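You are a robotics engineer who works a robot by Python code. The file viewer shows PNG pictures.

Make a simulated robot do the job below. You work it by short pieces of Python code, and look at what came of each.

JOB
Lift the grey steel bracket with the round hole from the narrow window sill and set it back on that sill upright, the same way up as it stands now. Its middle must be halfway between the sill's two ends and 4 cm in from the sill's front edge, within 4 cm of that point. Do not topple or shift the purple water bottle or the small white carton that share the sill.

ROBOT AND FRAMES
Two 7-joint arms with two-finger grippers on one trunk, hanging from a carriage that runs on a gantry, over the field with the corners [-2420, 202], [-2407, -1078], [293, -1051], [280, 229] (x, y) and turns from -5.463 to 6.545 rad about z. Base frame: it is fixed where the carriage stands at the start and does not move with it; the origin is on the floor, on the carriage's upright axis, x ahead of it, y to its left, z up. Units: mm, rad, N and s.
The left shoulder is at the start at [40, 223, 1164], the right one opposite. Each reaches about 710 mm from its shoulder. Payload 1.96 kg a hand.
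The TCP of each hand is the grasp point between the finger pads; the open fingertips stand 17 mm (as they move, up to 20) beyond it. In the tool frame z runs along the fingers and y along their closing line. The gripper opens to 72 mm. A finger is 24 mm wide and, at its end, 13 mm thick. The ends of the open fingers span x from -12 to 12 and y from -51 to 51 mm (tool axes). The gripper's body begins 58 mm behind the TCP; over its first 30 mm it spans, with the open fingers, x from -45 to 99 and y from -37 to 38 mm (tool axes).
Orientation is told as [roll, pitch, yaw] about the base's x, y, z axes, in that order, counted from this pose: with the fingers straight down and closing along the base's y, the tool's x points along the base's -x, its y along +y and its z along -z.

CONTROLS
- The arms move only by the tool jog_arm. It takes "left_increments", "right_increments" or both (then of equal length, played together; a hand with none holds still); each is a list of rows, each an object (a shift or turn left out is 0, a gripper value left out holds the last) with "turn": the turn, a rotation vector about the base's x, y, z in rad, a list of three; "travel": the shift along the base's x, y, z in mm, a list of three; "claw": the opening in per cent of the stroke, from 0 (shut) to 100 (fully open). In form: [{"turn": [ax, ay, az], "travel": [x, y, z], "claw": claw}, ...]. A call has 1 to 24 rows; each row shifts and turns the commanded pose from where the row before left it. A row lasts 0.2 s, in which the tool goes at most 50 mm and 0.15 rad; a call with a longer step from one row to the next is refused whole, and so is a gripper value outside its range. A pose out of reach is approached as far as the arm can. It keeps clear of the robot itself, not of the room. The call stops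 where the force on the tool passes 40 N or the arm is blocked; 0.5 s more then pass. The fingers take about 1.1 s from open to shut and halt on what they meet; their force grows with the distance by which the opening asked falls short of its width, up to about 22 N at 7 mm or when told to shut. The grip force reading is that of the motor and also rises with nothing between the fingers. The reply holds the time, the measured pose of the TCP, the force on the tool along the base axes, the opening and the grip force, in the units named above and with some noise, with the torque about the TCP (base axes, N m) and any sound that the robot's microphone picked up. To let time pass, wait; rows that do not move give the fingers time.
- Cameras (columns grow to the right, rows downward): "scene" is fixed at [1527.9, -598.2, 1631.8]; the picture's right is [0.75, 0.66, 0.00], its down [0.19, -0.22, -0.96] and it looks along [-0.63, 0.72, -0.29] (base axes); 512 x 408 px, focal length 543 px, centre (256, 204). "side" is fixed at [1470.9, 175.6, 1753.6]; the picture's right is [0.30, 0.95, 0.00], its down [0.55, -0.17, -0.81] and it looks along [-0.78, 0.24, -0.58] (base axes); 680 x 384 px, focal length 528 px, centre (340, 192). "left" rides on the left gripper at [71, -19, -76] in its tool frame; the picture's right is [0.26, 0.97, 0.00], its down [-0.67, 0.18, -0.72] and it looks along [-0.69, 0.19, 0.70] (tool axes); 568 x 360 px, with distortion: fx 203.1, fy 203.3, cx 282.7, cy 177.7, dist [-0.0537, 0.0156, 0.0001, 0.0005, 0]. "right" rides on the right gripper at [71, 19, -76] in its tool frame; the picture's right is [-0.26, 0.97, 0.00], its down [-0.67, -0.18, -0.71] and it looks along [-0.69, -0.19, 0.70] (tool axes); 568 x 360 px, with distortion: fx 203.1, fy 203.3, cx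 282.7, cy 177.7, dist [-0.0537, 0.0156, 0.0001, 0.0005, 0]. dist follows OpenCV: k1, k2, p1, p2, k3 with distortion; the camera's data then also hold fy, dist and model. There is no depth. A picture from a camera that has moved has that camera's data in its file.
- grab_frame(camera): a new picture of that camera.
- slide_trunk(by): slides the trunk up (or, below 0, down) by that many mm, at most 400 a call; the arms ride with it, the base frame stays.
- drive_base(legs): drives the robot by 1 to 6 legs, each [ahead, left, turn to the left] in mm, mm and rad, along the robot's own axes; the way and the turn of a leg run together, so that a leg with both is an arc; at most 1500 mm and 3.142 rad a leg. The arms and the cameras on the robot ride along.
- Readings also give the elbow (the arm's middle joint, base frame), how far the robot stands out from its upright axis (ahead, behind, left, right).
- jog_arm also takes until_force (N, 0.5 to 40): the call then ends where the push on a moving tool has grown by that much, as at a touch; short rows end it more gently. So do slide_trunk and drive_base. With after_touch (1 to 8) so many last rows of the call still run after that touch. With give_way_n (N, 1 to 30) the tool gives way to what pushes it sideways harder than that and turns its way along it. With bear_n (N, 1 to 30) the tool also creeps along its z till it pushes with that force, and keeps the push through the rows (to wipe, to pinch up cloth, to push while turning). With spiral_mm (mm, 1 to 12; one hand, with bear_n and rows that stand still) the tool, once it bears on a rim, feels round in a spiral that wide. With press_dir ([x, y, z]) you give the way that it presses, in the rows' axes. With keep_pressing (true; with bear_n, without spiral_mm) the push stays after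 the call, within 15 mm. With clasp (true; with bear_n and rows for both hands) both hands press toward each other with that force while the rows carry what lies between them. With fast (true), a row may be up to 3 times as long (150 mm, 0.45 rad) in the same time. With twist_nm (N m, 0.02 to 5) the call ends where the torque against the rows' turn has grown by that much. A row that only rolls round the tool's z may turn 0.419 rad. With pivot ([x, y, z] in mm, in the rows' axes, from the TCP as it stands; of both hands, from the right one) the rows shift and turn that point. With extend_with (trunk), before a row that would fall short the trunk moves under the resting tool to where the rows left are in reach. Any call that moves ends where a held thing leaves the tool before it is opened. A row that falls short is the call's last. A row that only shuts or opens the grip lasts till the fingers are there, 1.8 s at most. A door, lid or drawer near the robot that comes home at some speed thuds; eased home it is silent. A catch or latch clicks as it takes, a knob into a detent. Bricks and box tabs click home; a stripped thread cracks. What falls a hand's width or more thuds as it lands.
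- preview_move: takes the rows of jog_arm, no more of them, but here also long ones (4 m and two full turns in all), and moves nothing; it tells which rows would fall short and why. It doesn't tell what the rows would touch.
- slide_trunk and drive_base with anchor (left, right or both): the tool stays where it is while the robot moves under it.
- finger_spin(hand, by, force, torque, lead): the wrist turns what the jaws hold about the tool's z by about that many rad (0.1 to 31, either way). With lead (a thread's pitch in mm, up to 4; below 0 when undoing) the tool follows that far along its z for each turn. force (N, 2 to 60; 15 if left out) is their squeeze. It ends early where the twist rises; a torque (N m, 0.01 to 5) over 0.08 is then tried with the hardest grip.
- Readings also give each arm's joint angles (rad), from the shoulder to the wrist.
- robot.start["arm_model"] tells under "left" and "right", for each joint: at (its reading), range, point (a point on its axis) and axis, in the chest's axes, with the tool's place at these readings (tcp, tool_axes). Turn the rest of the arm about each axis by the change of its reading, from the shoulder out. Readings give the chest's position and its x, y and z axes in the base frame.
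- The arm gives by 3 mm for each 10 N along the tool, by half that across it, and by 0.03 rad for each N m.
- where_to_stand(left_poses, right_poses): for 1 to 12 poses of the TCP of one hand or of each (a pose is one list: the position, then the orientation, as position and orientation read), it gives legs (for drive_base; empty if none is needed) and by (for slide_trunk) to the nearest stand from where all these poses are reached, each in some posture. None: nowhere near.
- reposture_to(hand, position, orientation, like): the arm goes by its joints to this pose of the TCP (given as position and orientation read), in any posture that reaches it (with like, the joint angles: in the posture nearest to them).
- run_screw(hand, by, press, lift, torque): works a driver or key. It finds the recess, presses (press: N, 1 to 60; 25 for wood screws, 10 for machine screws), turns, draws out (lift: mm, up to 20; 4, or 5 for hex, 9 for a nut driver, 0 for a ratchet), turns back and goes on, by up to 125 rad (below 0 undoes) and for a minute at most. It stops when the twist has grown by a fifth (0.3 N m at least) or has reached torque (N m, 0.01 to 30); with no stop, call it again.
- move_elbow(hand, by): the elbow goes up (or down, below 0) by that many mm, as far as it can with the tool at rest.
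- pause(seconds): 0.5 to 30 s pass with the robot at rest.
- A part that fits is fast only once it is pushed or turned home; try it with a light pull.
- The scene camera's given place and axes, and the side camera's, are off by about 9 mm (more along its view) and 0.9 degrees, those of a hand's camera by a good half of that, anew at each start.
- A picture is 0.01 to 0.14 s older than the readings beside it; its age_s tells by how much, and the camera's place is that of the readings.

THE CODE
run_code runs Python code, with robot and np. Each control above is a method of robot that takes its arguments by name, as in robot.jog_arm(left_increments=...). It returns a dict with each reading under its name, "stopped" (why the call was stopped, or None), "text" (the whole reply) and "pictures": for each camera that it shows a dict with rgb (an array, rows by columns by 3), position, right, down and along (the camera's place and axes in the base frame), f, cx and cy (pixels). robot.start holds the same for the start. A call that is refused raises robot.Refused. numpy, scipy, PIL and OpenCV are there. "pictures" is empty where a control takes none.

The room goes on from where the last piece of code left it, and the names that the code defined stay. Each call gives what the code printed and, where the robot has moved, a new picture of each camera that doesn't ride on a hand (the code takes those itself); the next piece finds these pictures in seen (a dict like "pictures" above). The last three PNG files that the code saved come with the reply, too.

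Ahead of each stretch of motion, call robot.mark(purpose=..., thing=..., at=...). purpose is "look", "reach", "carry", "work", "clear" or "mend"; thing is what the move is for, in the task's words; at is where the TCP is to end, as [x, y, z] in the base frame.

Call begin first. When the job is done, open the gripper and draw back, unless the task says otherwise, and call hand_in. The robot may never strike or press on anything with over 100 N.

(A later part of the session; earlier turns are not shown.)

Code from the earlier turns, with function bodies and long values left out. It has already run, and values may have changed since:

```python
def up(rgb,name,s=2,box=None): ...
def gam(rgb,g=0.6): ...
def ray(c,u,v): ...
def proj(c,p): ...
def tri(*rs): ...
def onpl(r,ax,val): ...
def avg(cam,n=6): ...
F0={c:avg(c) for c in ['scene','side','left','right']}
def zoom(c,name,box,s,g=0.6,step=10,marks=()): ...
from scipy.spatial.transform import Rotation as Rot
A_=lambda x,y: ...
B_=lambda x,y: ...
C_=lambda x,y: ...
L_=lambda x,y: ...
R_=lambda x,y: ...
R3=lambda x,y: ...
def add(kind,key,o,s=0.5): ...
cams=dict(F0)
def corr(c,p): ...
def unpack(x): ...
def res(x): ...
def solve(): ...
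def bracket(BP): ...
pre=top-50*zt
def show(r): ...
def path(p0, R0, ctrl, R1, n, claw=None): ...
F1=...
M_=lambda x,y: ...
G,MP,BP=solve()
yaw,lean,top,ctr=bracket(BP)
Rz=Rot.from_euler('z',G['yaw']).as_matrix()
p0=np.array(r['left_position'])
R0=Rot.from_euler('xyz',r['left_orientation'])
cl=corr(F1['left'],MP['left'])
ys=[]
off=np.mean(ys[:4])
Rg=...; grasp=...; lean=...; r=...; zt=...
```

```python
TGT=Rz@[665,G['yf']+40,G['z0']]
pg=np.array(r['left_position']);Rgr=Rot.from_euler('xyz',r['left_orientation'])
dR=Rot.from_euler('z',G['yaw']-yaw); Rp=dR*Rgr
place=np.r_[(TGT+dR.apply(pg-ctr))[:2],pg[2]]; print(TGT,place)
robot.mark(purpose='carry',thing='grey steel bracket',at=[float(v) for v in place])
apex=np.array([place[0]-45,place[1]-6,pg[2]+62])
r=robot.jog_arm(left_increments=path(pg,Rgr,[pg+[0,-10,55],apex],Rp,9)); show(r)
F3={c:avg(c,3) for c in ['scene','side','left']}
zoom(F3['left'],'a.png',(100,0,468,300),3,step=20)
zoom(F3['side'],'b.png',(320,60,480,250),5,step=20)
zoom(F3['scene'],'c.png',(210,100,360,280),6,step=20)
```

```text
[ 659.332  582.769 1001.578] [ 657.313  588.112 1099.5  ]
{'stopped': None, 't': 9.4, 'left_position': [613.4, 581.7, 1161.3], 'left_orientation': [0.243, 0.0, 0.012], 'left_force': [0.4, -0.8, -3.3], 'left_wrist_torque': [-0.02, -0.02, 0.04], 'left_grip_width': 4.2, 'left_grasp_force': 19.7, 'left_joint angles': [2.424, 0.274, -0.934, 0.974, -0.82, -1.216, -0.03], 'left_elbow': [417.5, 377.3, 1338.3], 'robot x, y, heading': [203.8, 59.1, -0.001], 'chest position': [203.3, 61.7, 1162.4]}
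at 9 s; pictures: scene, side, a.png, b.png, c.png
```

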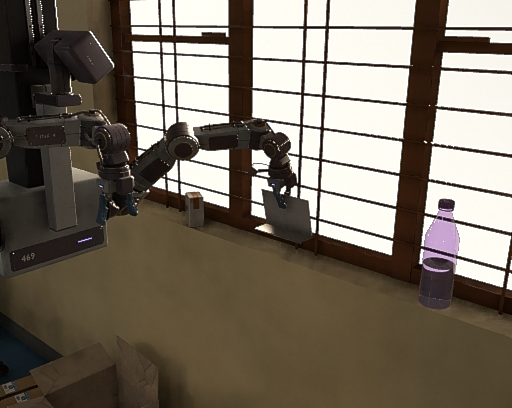

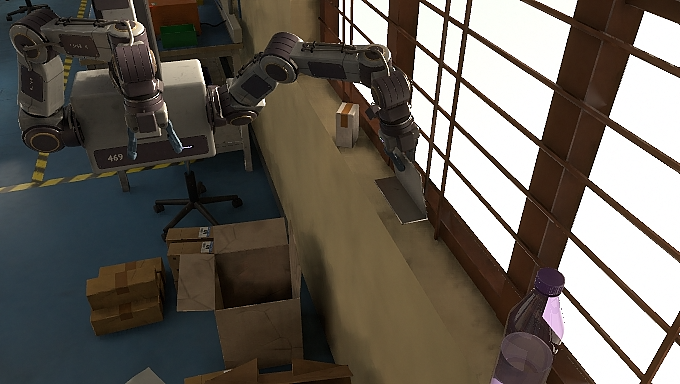

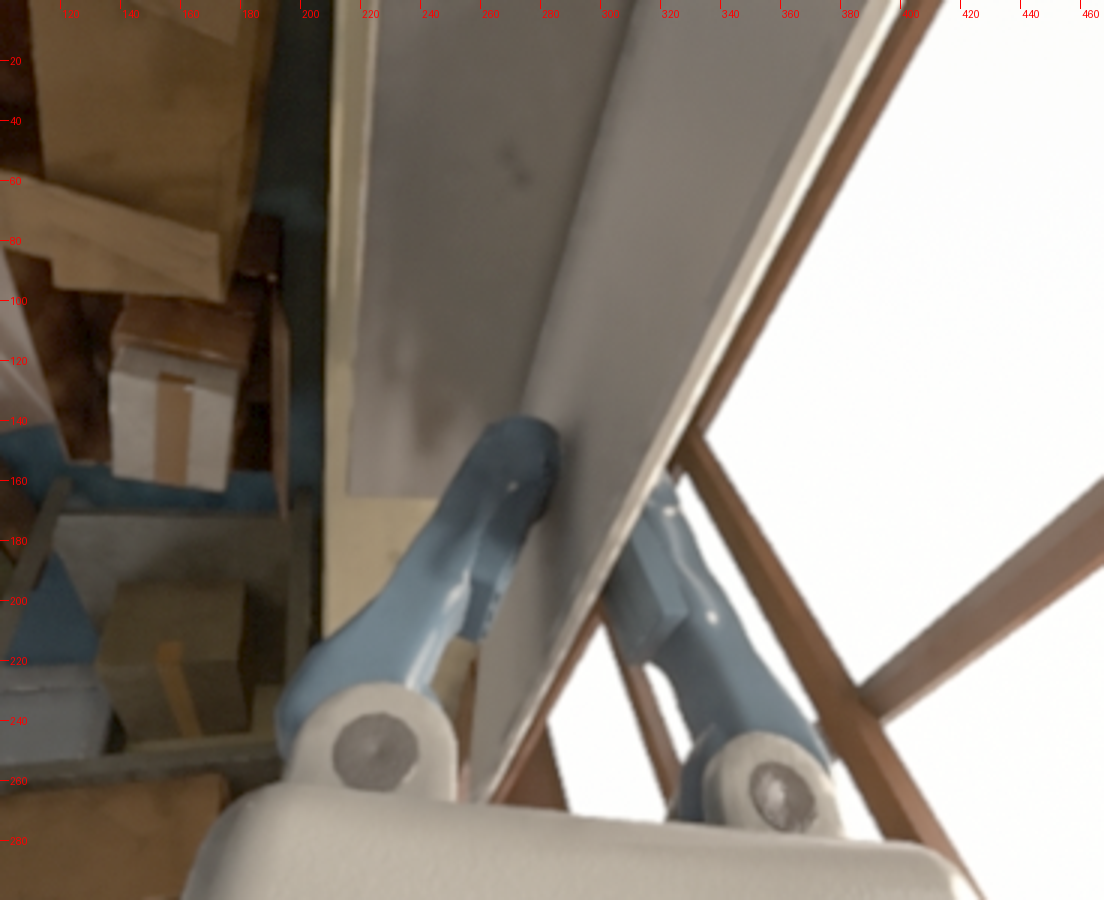

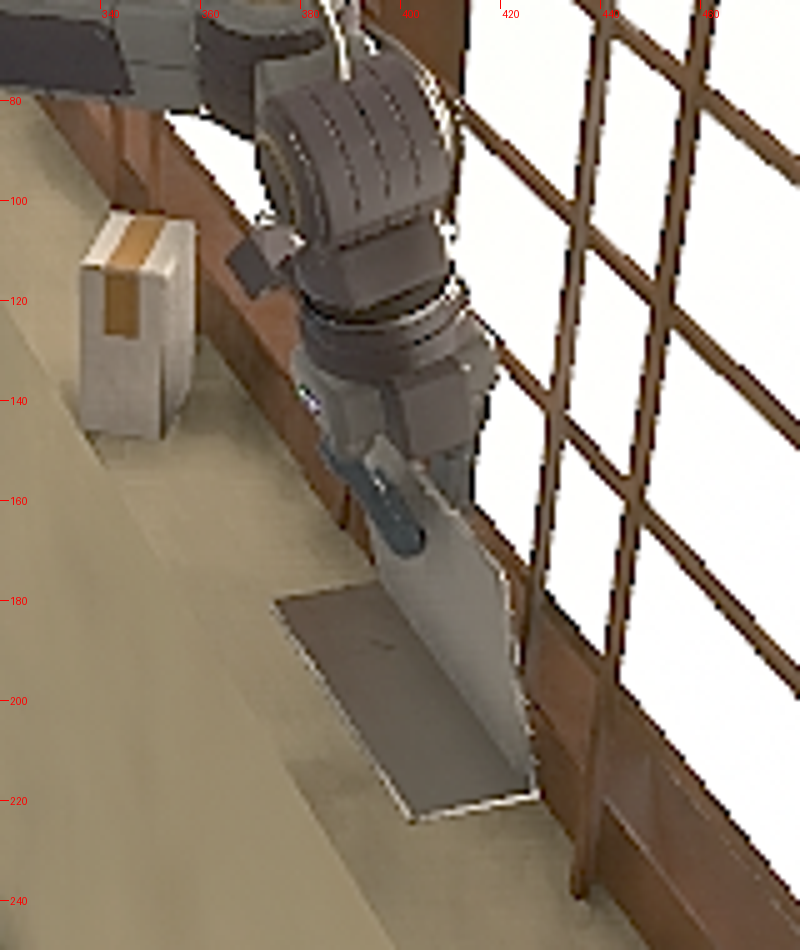

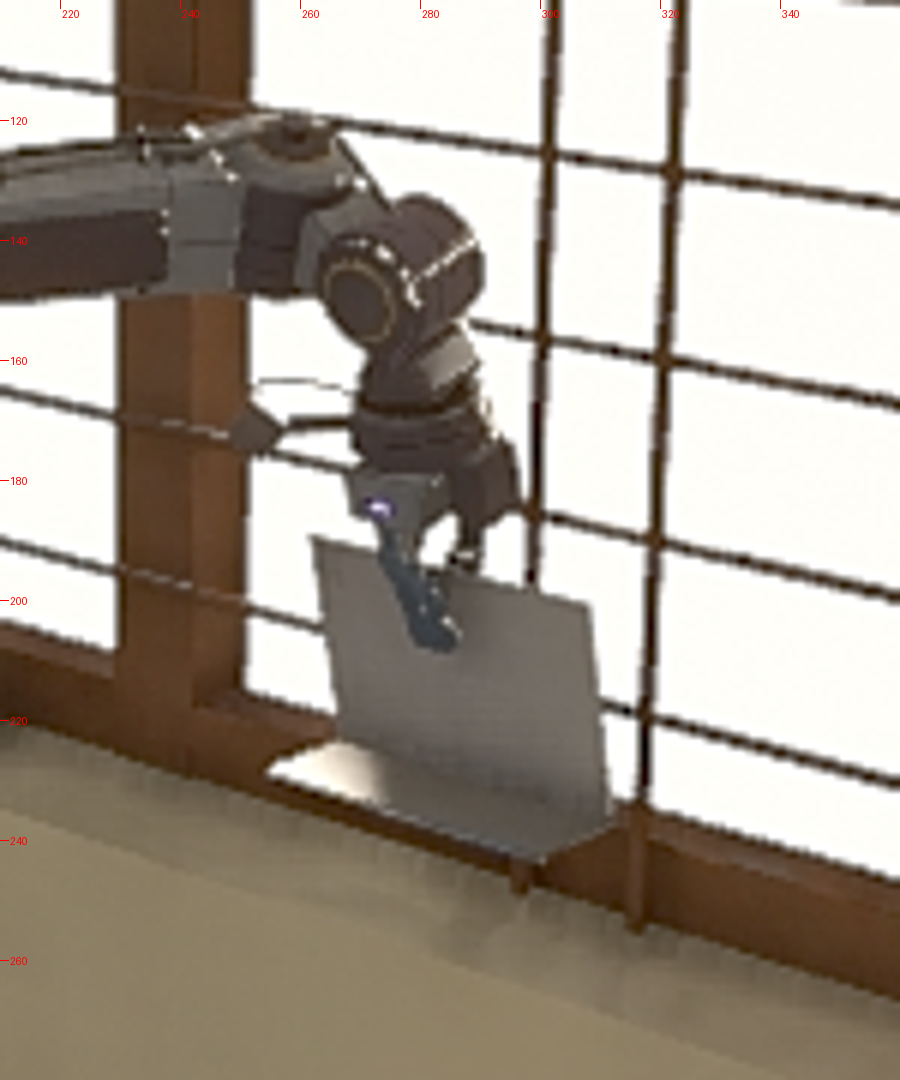

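```python
robot.mark(purpose='carry',thing='grey steel bracket',at=[float(v) for v in place])
p0=np.array(r['left_position']);R0=Rot.from_euler('xyz',r['left_orientation'])
r=robot.jog_arm(left_increments=path(p0,R0,[place+[0,0,55],place+[0,0,7]],Rp,7)); show(r)
if not r['stopped']:
    r=robot.jog_arm(left_increments=[{'travel':[0,0,-2]}]*2+[{'travel':[0,0,-1.2]}]*5,until_force=2.5); show(r)
F4={c:avg(c,3) for c in ['scene','side','left']}
zoom(F4['left'],'a.png',(100,0,468,300),3,step=20)
zoom(F4['side'],'b.png',(340,90,500,280),5,step=20)
zoom(F4['scene'],'c.png',(220,110,370,290),6,step=20)
```

```text
{'stopped': None, 't': 11.4, 'left_position': [657.4, 586.8, 1105.2], 'left_orientation': [0.233, 0.001, 0.005], 'left_force': [-1.0, -0.9, -3.4], 'left_wrist_torque': [0.01, -0.01, 0.03], 'left_grip_width': 4.2, 'left_grasp_force': 19.2, 'left_joint angles': [2.204, 0.407, -0.752, 0.709, -0.735, -1.25, 0.002], 'left_elbow': [443.3, 403.8, 1286.8], 'robot x, y, heading': [203.8, 59.1, -0.001], 'chest position': [203.3, 61.7, 1162.4]}
{'stopped': "stopped in row 7 (left hand): the force on the tool changed by as much as was asked; the commanded pose now lies on the row's line, as far along as the tool got", 't': 13.3, 'left_position': [656.0, 587.3, 1098.9], 'left_orientation': [0.233, 0.001, 0.005], 'left_force': [0.7, -0.7, -1.5], 'left_wrist_torque': [-0.02, 0.05, 0.01], 'left_grip_width': 4.2, 'left_grasp_force': 20.1, 'left_joint angles': [2.201, 0.393, -0.775, 0.742, -0.749, -1.213, 0.007], 'left_elbow': [443.7, 400.1, 1285.6], 'robot x, y, heading': [203.8, 59.2, -0.001], 'chest position': [203.3, 61.7, 1162.4]}
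at 13 s; pictures: scene, side, a.png, b.png, c.png
```

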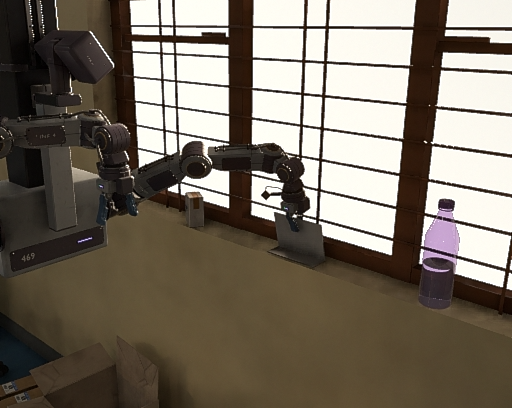

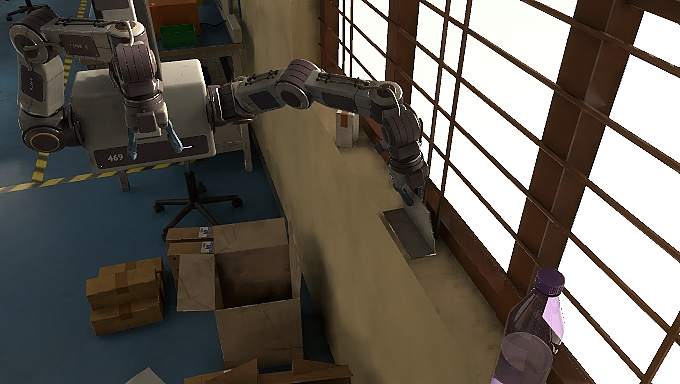

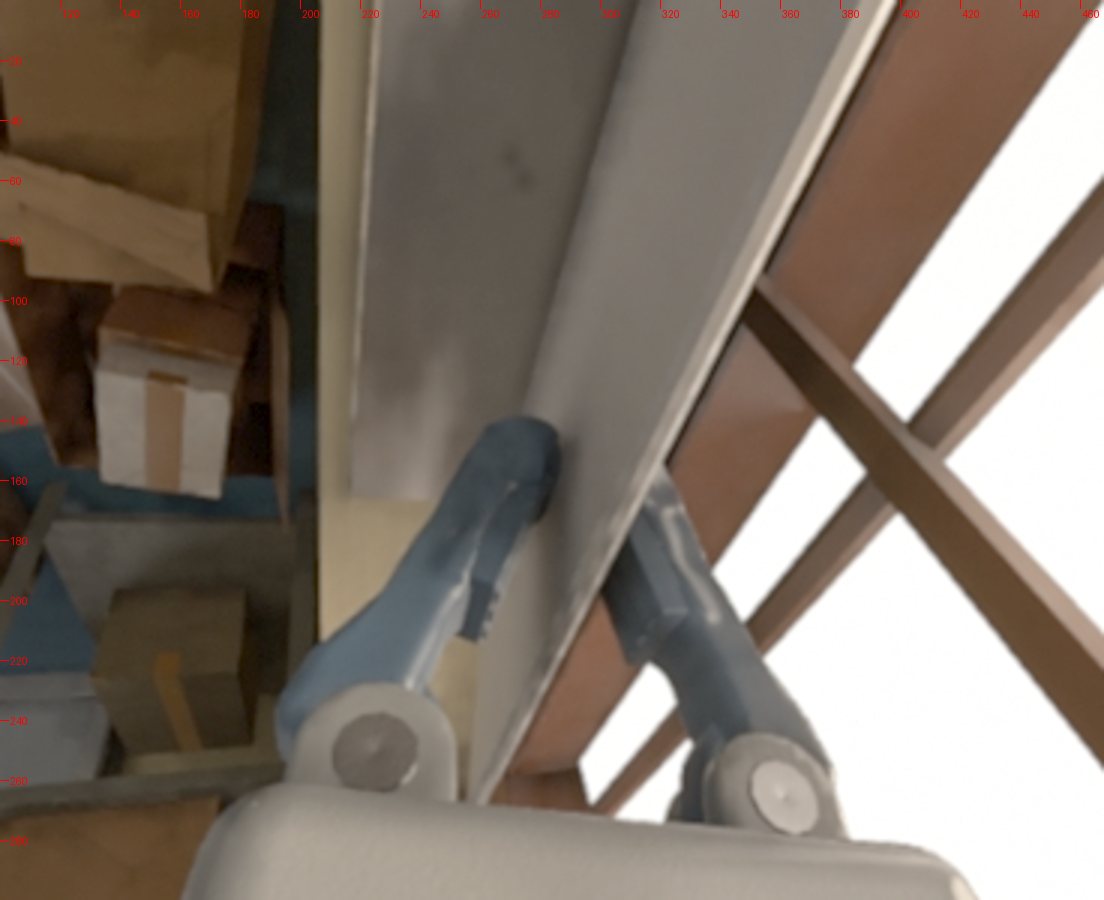

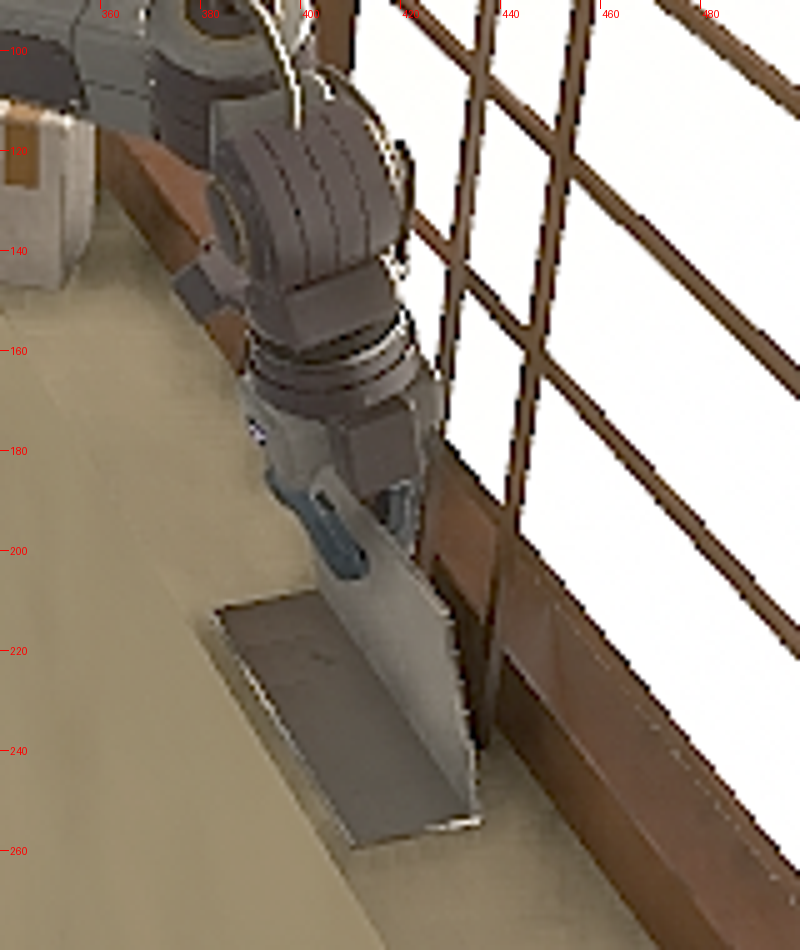

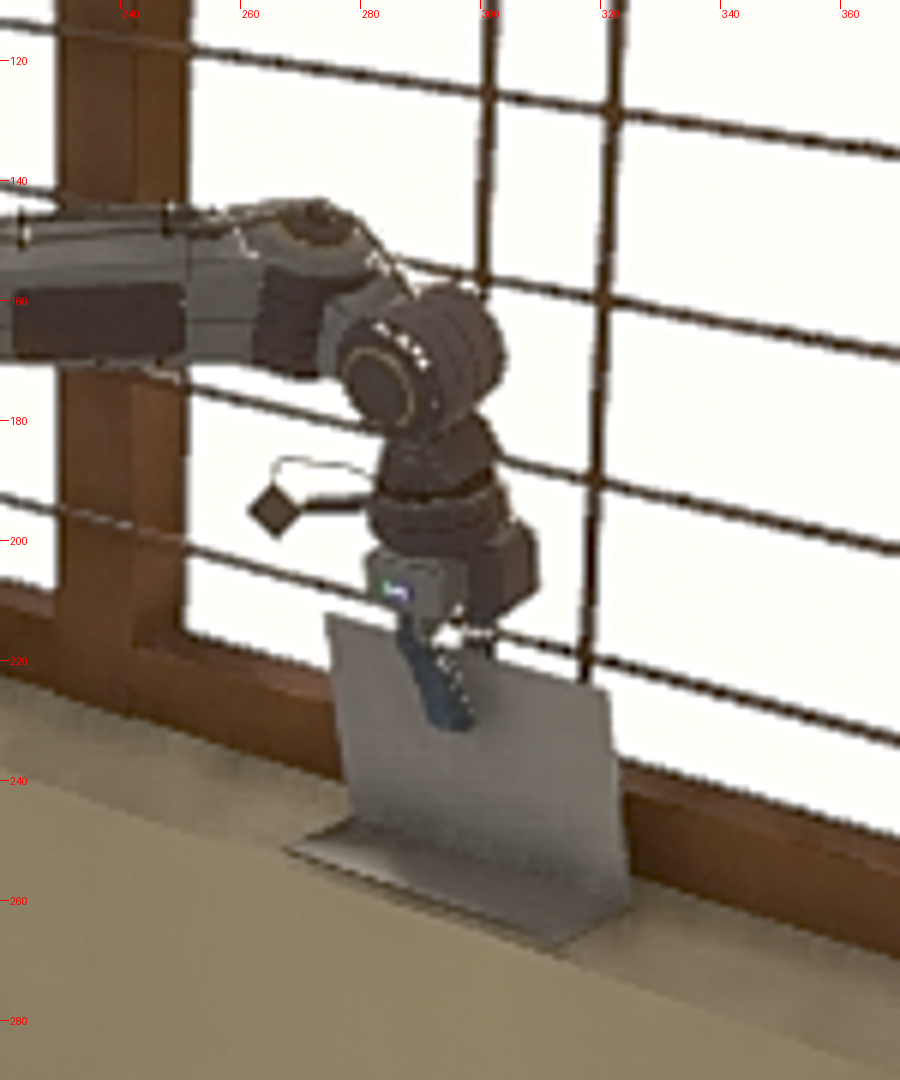

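```python
p0=np.array(r['left_position']);R0=Rot.from_euler('xyz',r['left_orientation']); zt=R0.apply([0,0,-1])
end=np.array([600.,450.,1250.])
rows=path(p0,R0,[p0-70*zt,p0-140*zt,end],Rot.from_euler('xyz',[0.1,0,0]),11,claw=40)
P_=p0+np.cumsum([q['travel'] for q in rows],0)
for q,p in zip(rows,P_):
    if p[1]<540: q['claw']=100
print(R0.inv().apply(P_-p0)); pv=robot.preview_move(left_increments=rows)['text']; print(pv)
if 'every row' in pv:
    robot.mark(purpose='clear',thing='grey steel bracket',at=[float(v) for v in end])
    r=robot.jog_arm(left_increments=[{'claw':40}]+rows); show(r); print(r['text'])
    F5={c:avg(c,5) for c in ['scene','side','left']}
    zoom(F5['side'],'a.png',(365,165,455,275),10)
    zoom(F5['scene'],'b.png',(255,200,345,280),10)
    d=np.vstack([np.pad(np.abs(F5['scene']['rgb'].astype(int)-F0['scene']['rgb']),((0,0),(0,168),(0,0))),np.abs(F5['side']['rgb'].astype(int)-F0['side']['rgb'])])
    up(np.clip(d*4,0,255).astype(np.uint8),'c.png',1.5)
```

```text
[[ -0.006  -0.01    9.858]
 [ -0.099  -0.171  25.205]
 [ -0.558  -0.966  44.658]
 [ -1.908  -3.305  66.695]
 [ -4.838  -8.38   89.705]
 [ -9.987 -17.297 112.104]
 [-17.666 -30.597 132.491]
 [-27.586 -47.779 149.793]
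 [-38.695 -67.019 163.362]
 [-49.2   -85.214 172.957]
 [-56.837 -98.44  178.599]]
every row is in reach
{'stopped': None, 't': 16.8, 'left_position': [599.3, 448.9, 1251.9], 'left_orientation': [0.1, -0.001, 0.004], 'left_force': [0.7, 0.0, -0.8], 'left_wrist_torque': [0.0, 0.01, -0.03], 'left_grip_width': 71.5, 'left_grasp_force': 0.0, 'left_joint angles': [2.759, 0.129, -0.59, 1.152, -0.757, -1.532, 0.169], 'left_elbow': [361.0, 331.4, 1390.8], 'robot x, y, heading': [203.8, 59.2, -0.001], 'chest position': [203.4, 61.8, 1162.5]}
t: 16.8
left_position: [599.3, 448.9, 1251.9]
left_orientation: [0.1, -0.001, 0.004]
left_force: [0.7, 0.0, -0.8]
left_wrist_torque: [0.0, 0.01, -0.03]
left_grip_width: 71.5
left_grasp_force: 0.0
left_joint angles: [2.759, 0.129, -0.59, 1.152, -0.757, -1.532, 0.169]
left_elbow: [361.0, 331.4, 1390.8]
right_position: [513.3, 85.4, 1224.4]
right_orientation: [0.0, -0.001, 0.001]
right_force: [-0.3, -0.5, 0.8]
right_wrist_torque: [-0.01, -0.01, 0.0]
right_grip_width: 71.9
right_grasp_force: 0.0
right_joint angles: [2.861, -0.194, 0.963, 1.354, 0.885, -1.41, 0.093]
right_elbow: [329.3, -90.3, 1402.9]
left joints allow a turn about the tool's z of: [4.014, -4.887]
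trunk travel left (down, up): [-487.0, 353.0]
robot x, y, heading: [203.8, 59.2, -0.001]
stands out: [441.0, 94.0, 441.0, 282.0]
chest position: [203.4, 61.8, 1162.5]
chest axes: [[1.0, 0.0015, 0.0], [-0.0015, 1.0, 0.0], [0.0, 0.0, 1.0]]
at 17 s; pictures: scene, side, a.png, b.png, c.png
```

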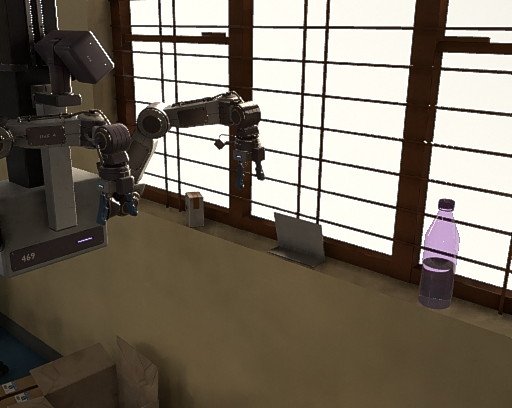

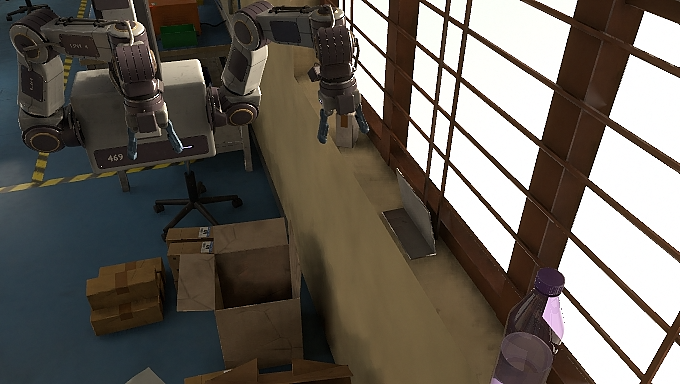

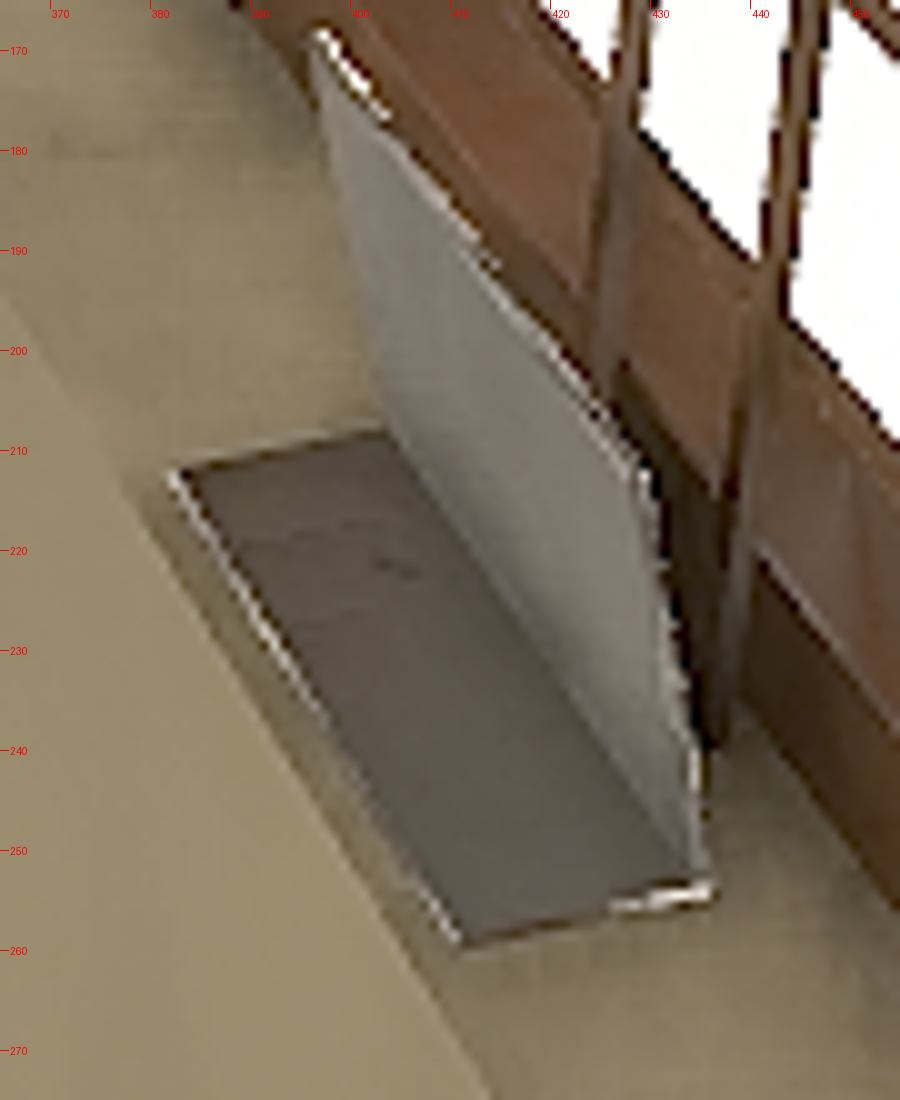

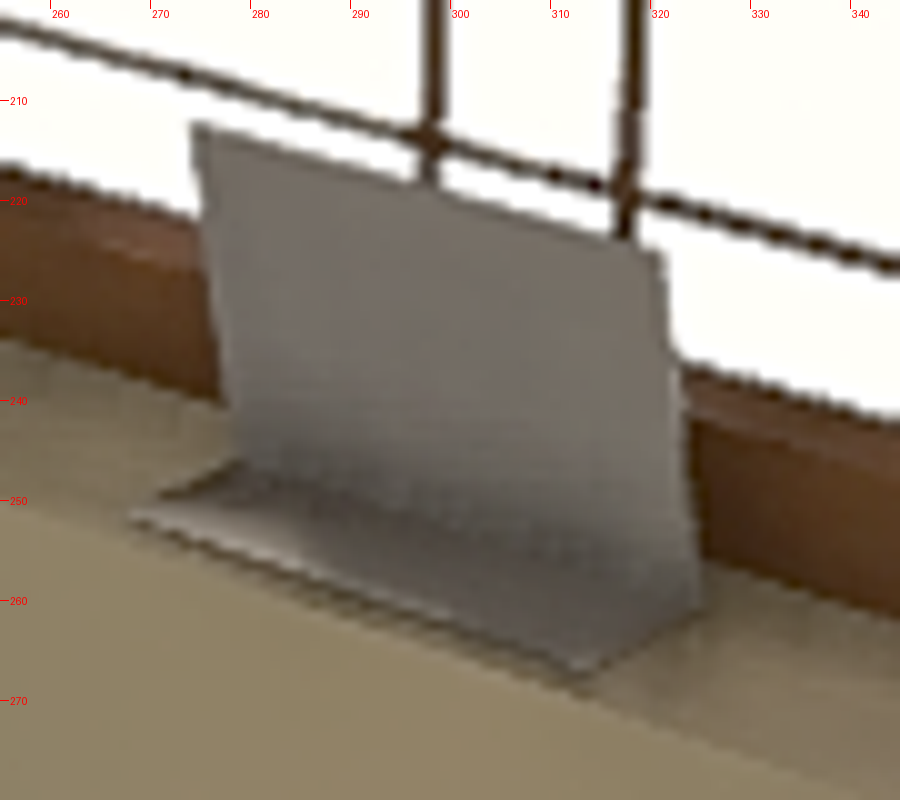

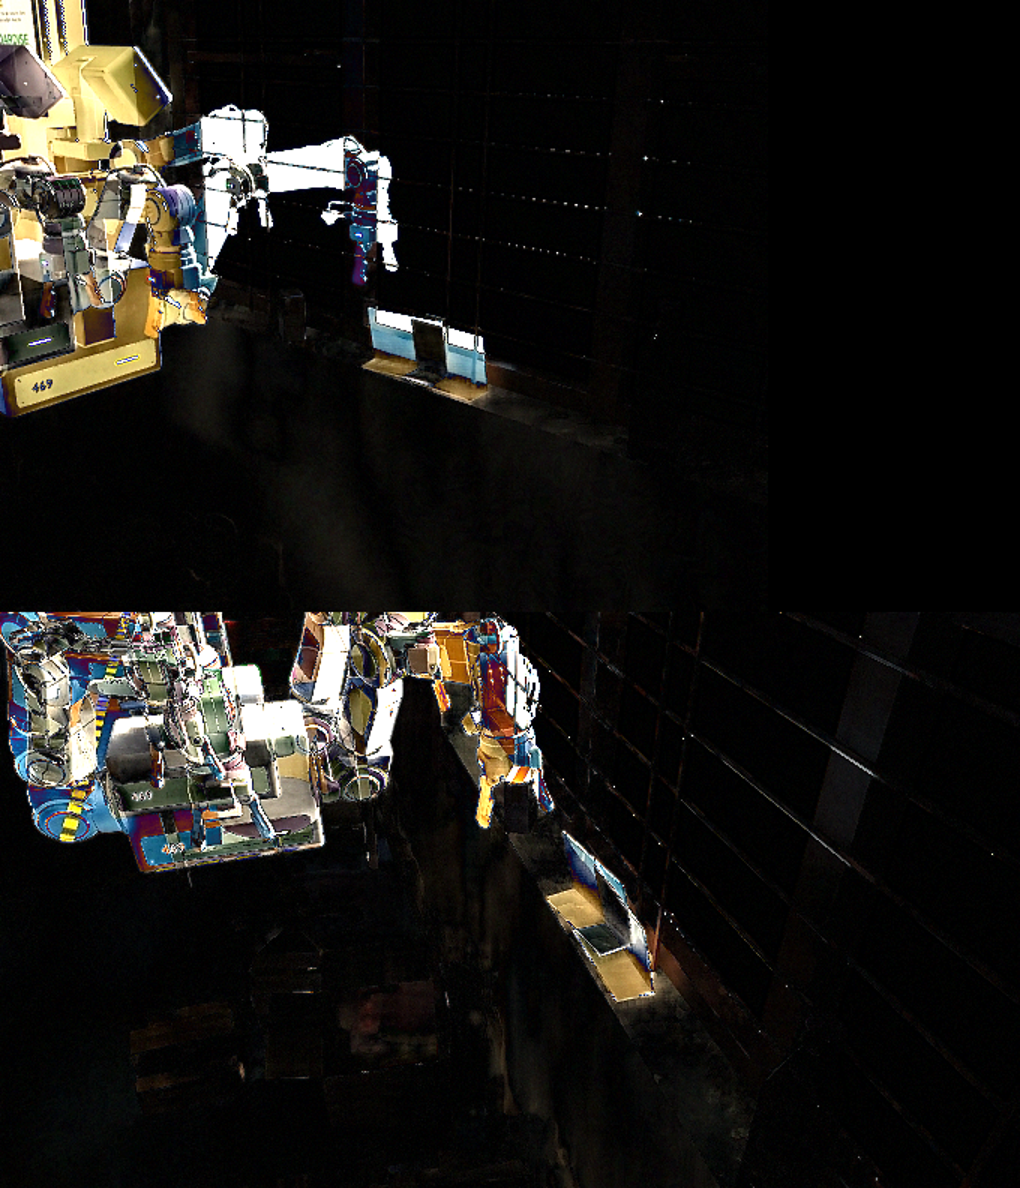

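```python
cs,cd=corr(F5['scene'],MP['scene']),corr(F5['side'],MP['side'])
fin={'TL':((193,122),(315,30)),'TR':((662,252),(645,475)),'BR':((705,608),(714,893)),'FR':((580,673),(462,945)),'FL':((127,516),(168,470)),'BL':((243,460),(390,428))}
Q={}
for k,(a,b) in fin.items():
    p,e=tri(ray(cs,255+a[0]/10,200+a[1]/10),ray(cd,365+b[0]/10,165+b[1]/10)); Q[k]=Rz.T@p-[0,G['yf'],G['z0']]; print(k,Q[k],e)
m=np.mean([Q[k] for k in['BR','FR','FL','BL']],0); print('from ends',m[0]-G['xl'],G['xr']-m[0],'in from edge',m[1])
cr=avg('right',3)
ends=[Rz@[G['xr'],G[y],G['z0']] for y in('yf','yw')]
zoom(cr,'a.png',(368,200,568,360),5,step=20,marks=[proj(corr(cr,MP['right']),p) for p in ends])
zoom(F5['left'],'b.png',(0,0,568,360),2,step=40,marks=[proj(corr(F5['left'],MP['left']),p) for p in ends+[TGT]])
```

```text
TL [579.727  40.424 117.647] [1.3, 1.3]
TR [745.364  41.868 116.295] [0.3, 0.3]
BR [748.947  68.78    1.535] [0.1, 0.1]
FR [744.821  12.946  -1.34 ] [0.3, 0.3]
FL [581.346  11.027   1.971] [1.5, 1.5]
BL [581.837  66.556   2.768] [0.9, 0.9]
from ends 914.0545243921047 911.367762446498 in from edge 39.82719555147992
at 17 s; pictures: a.png, b.png
```

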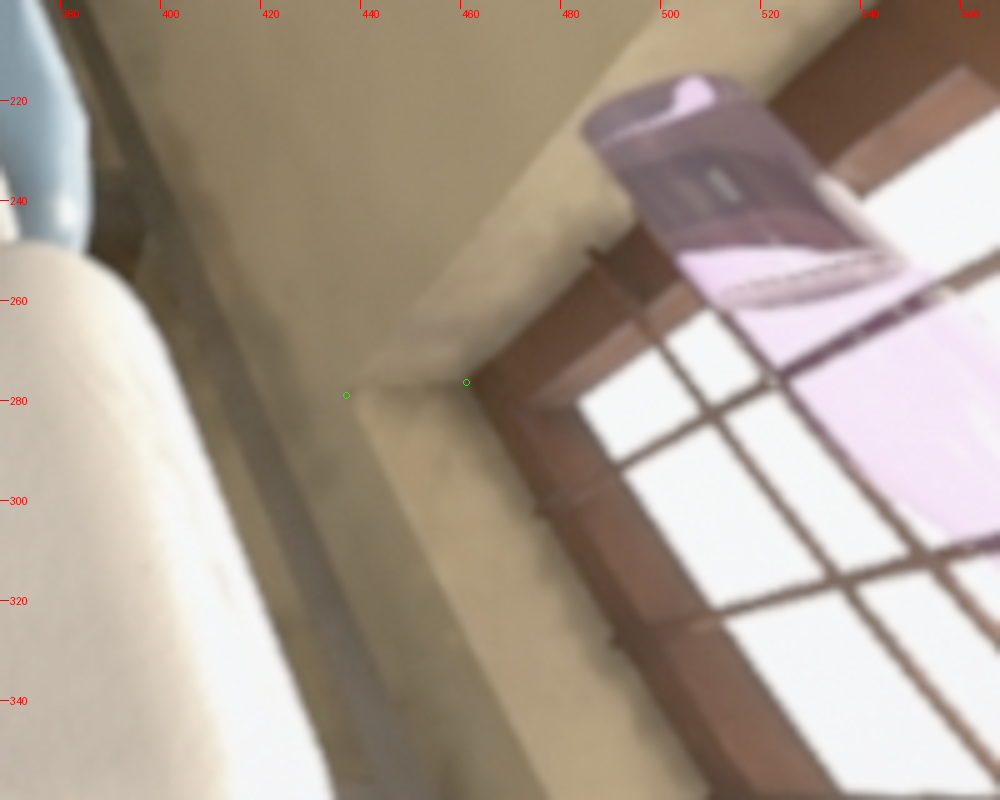

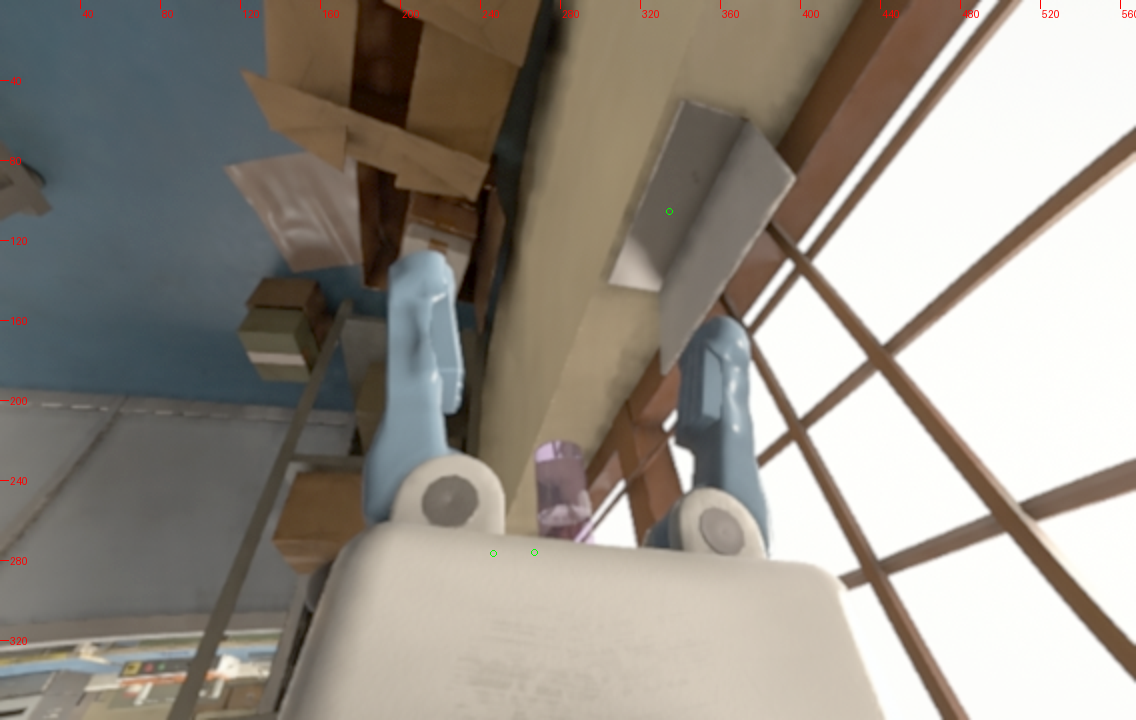

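Request:
hand_in()

```text
Handed in.
```

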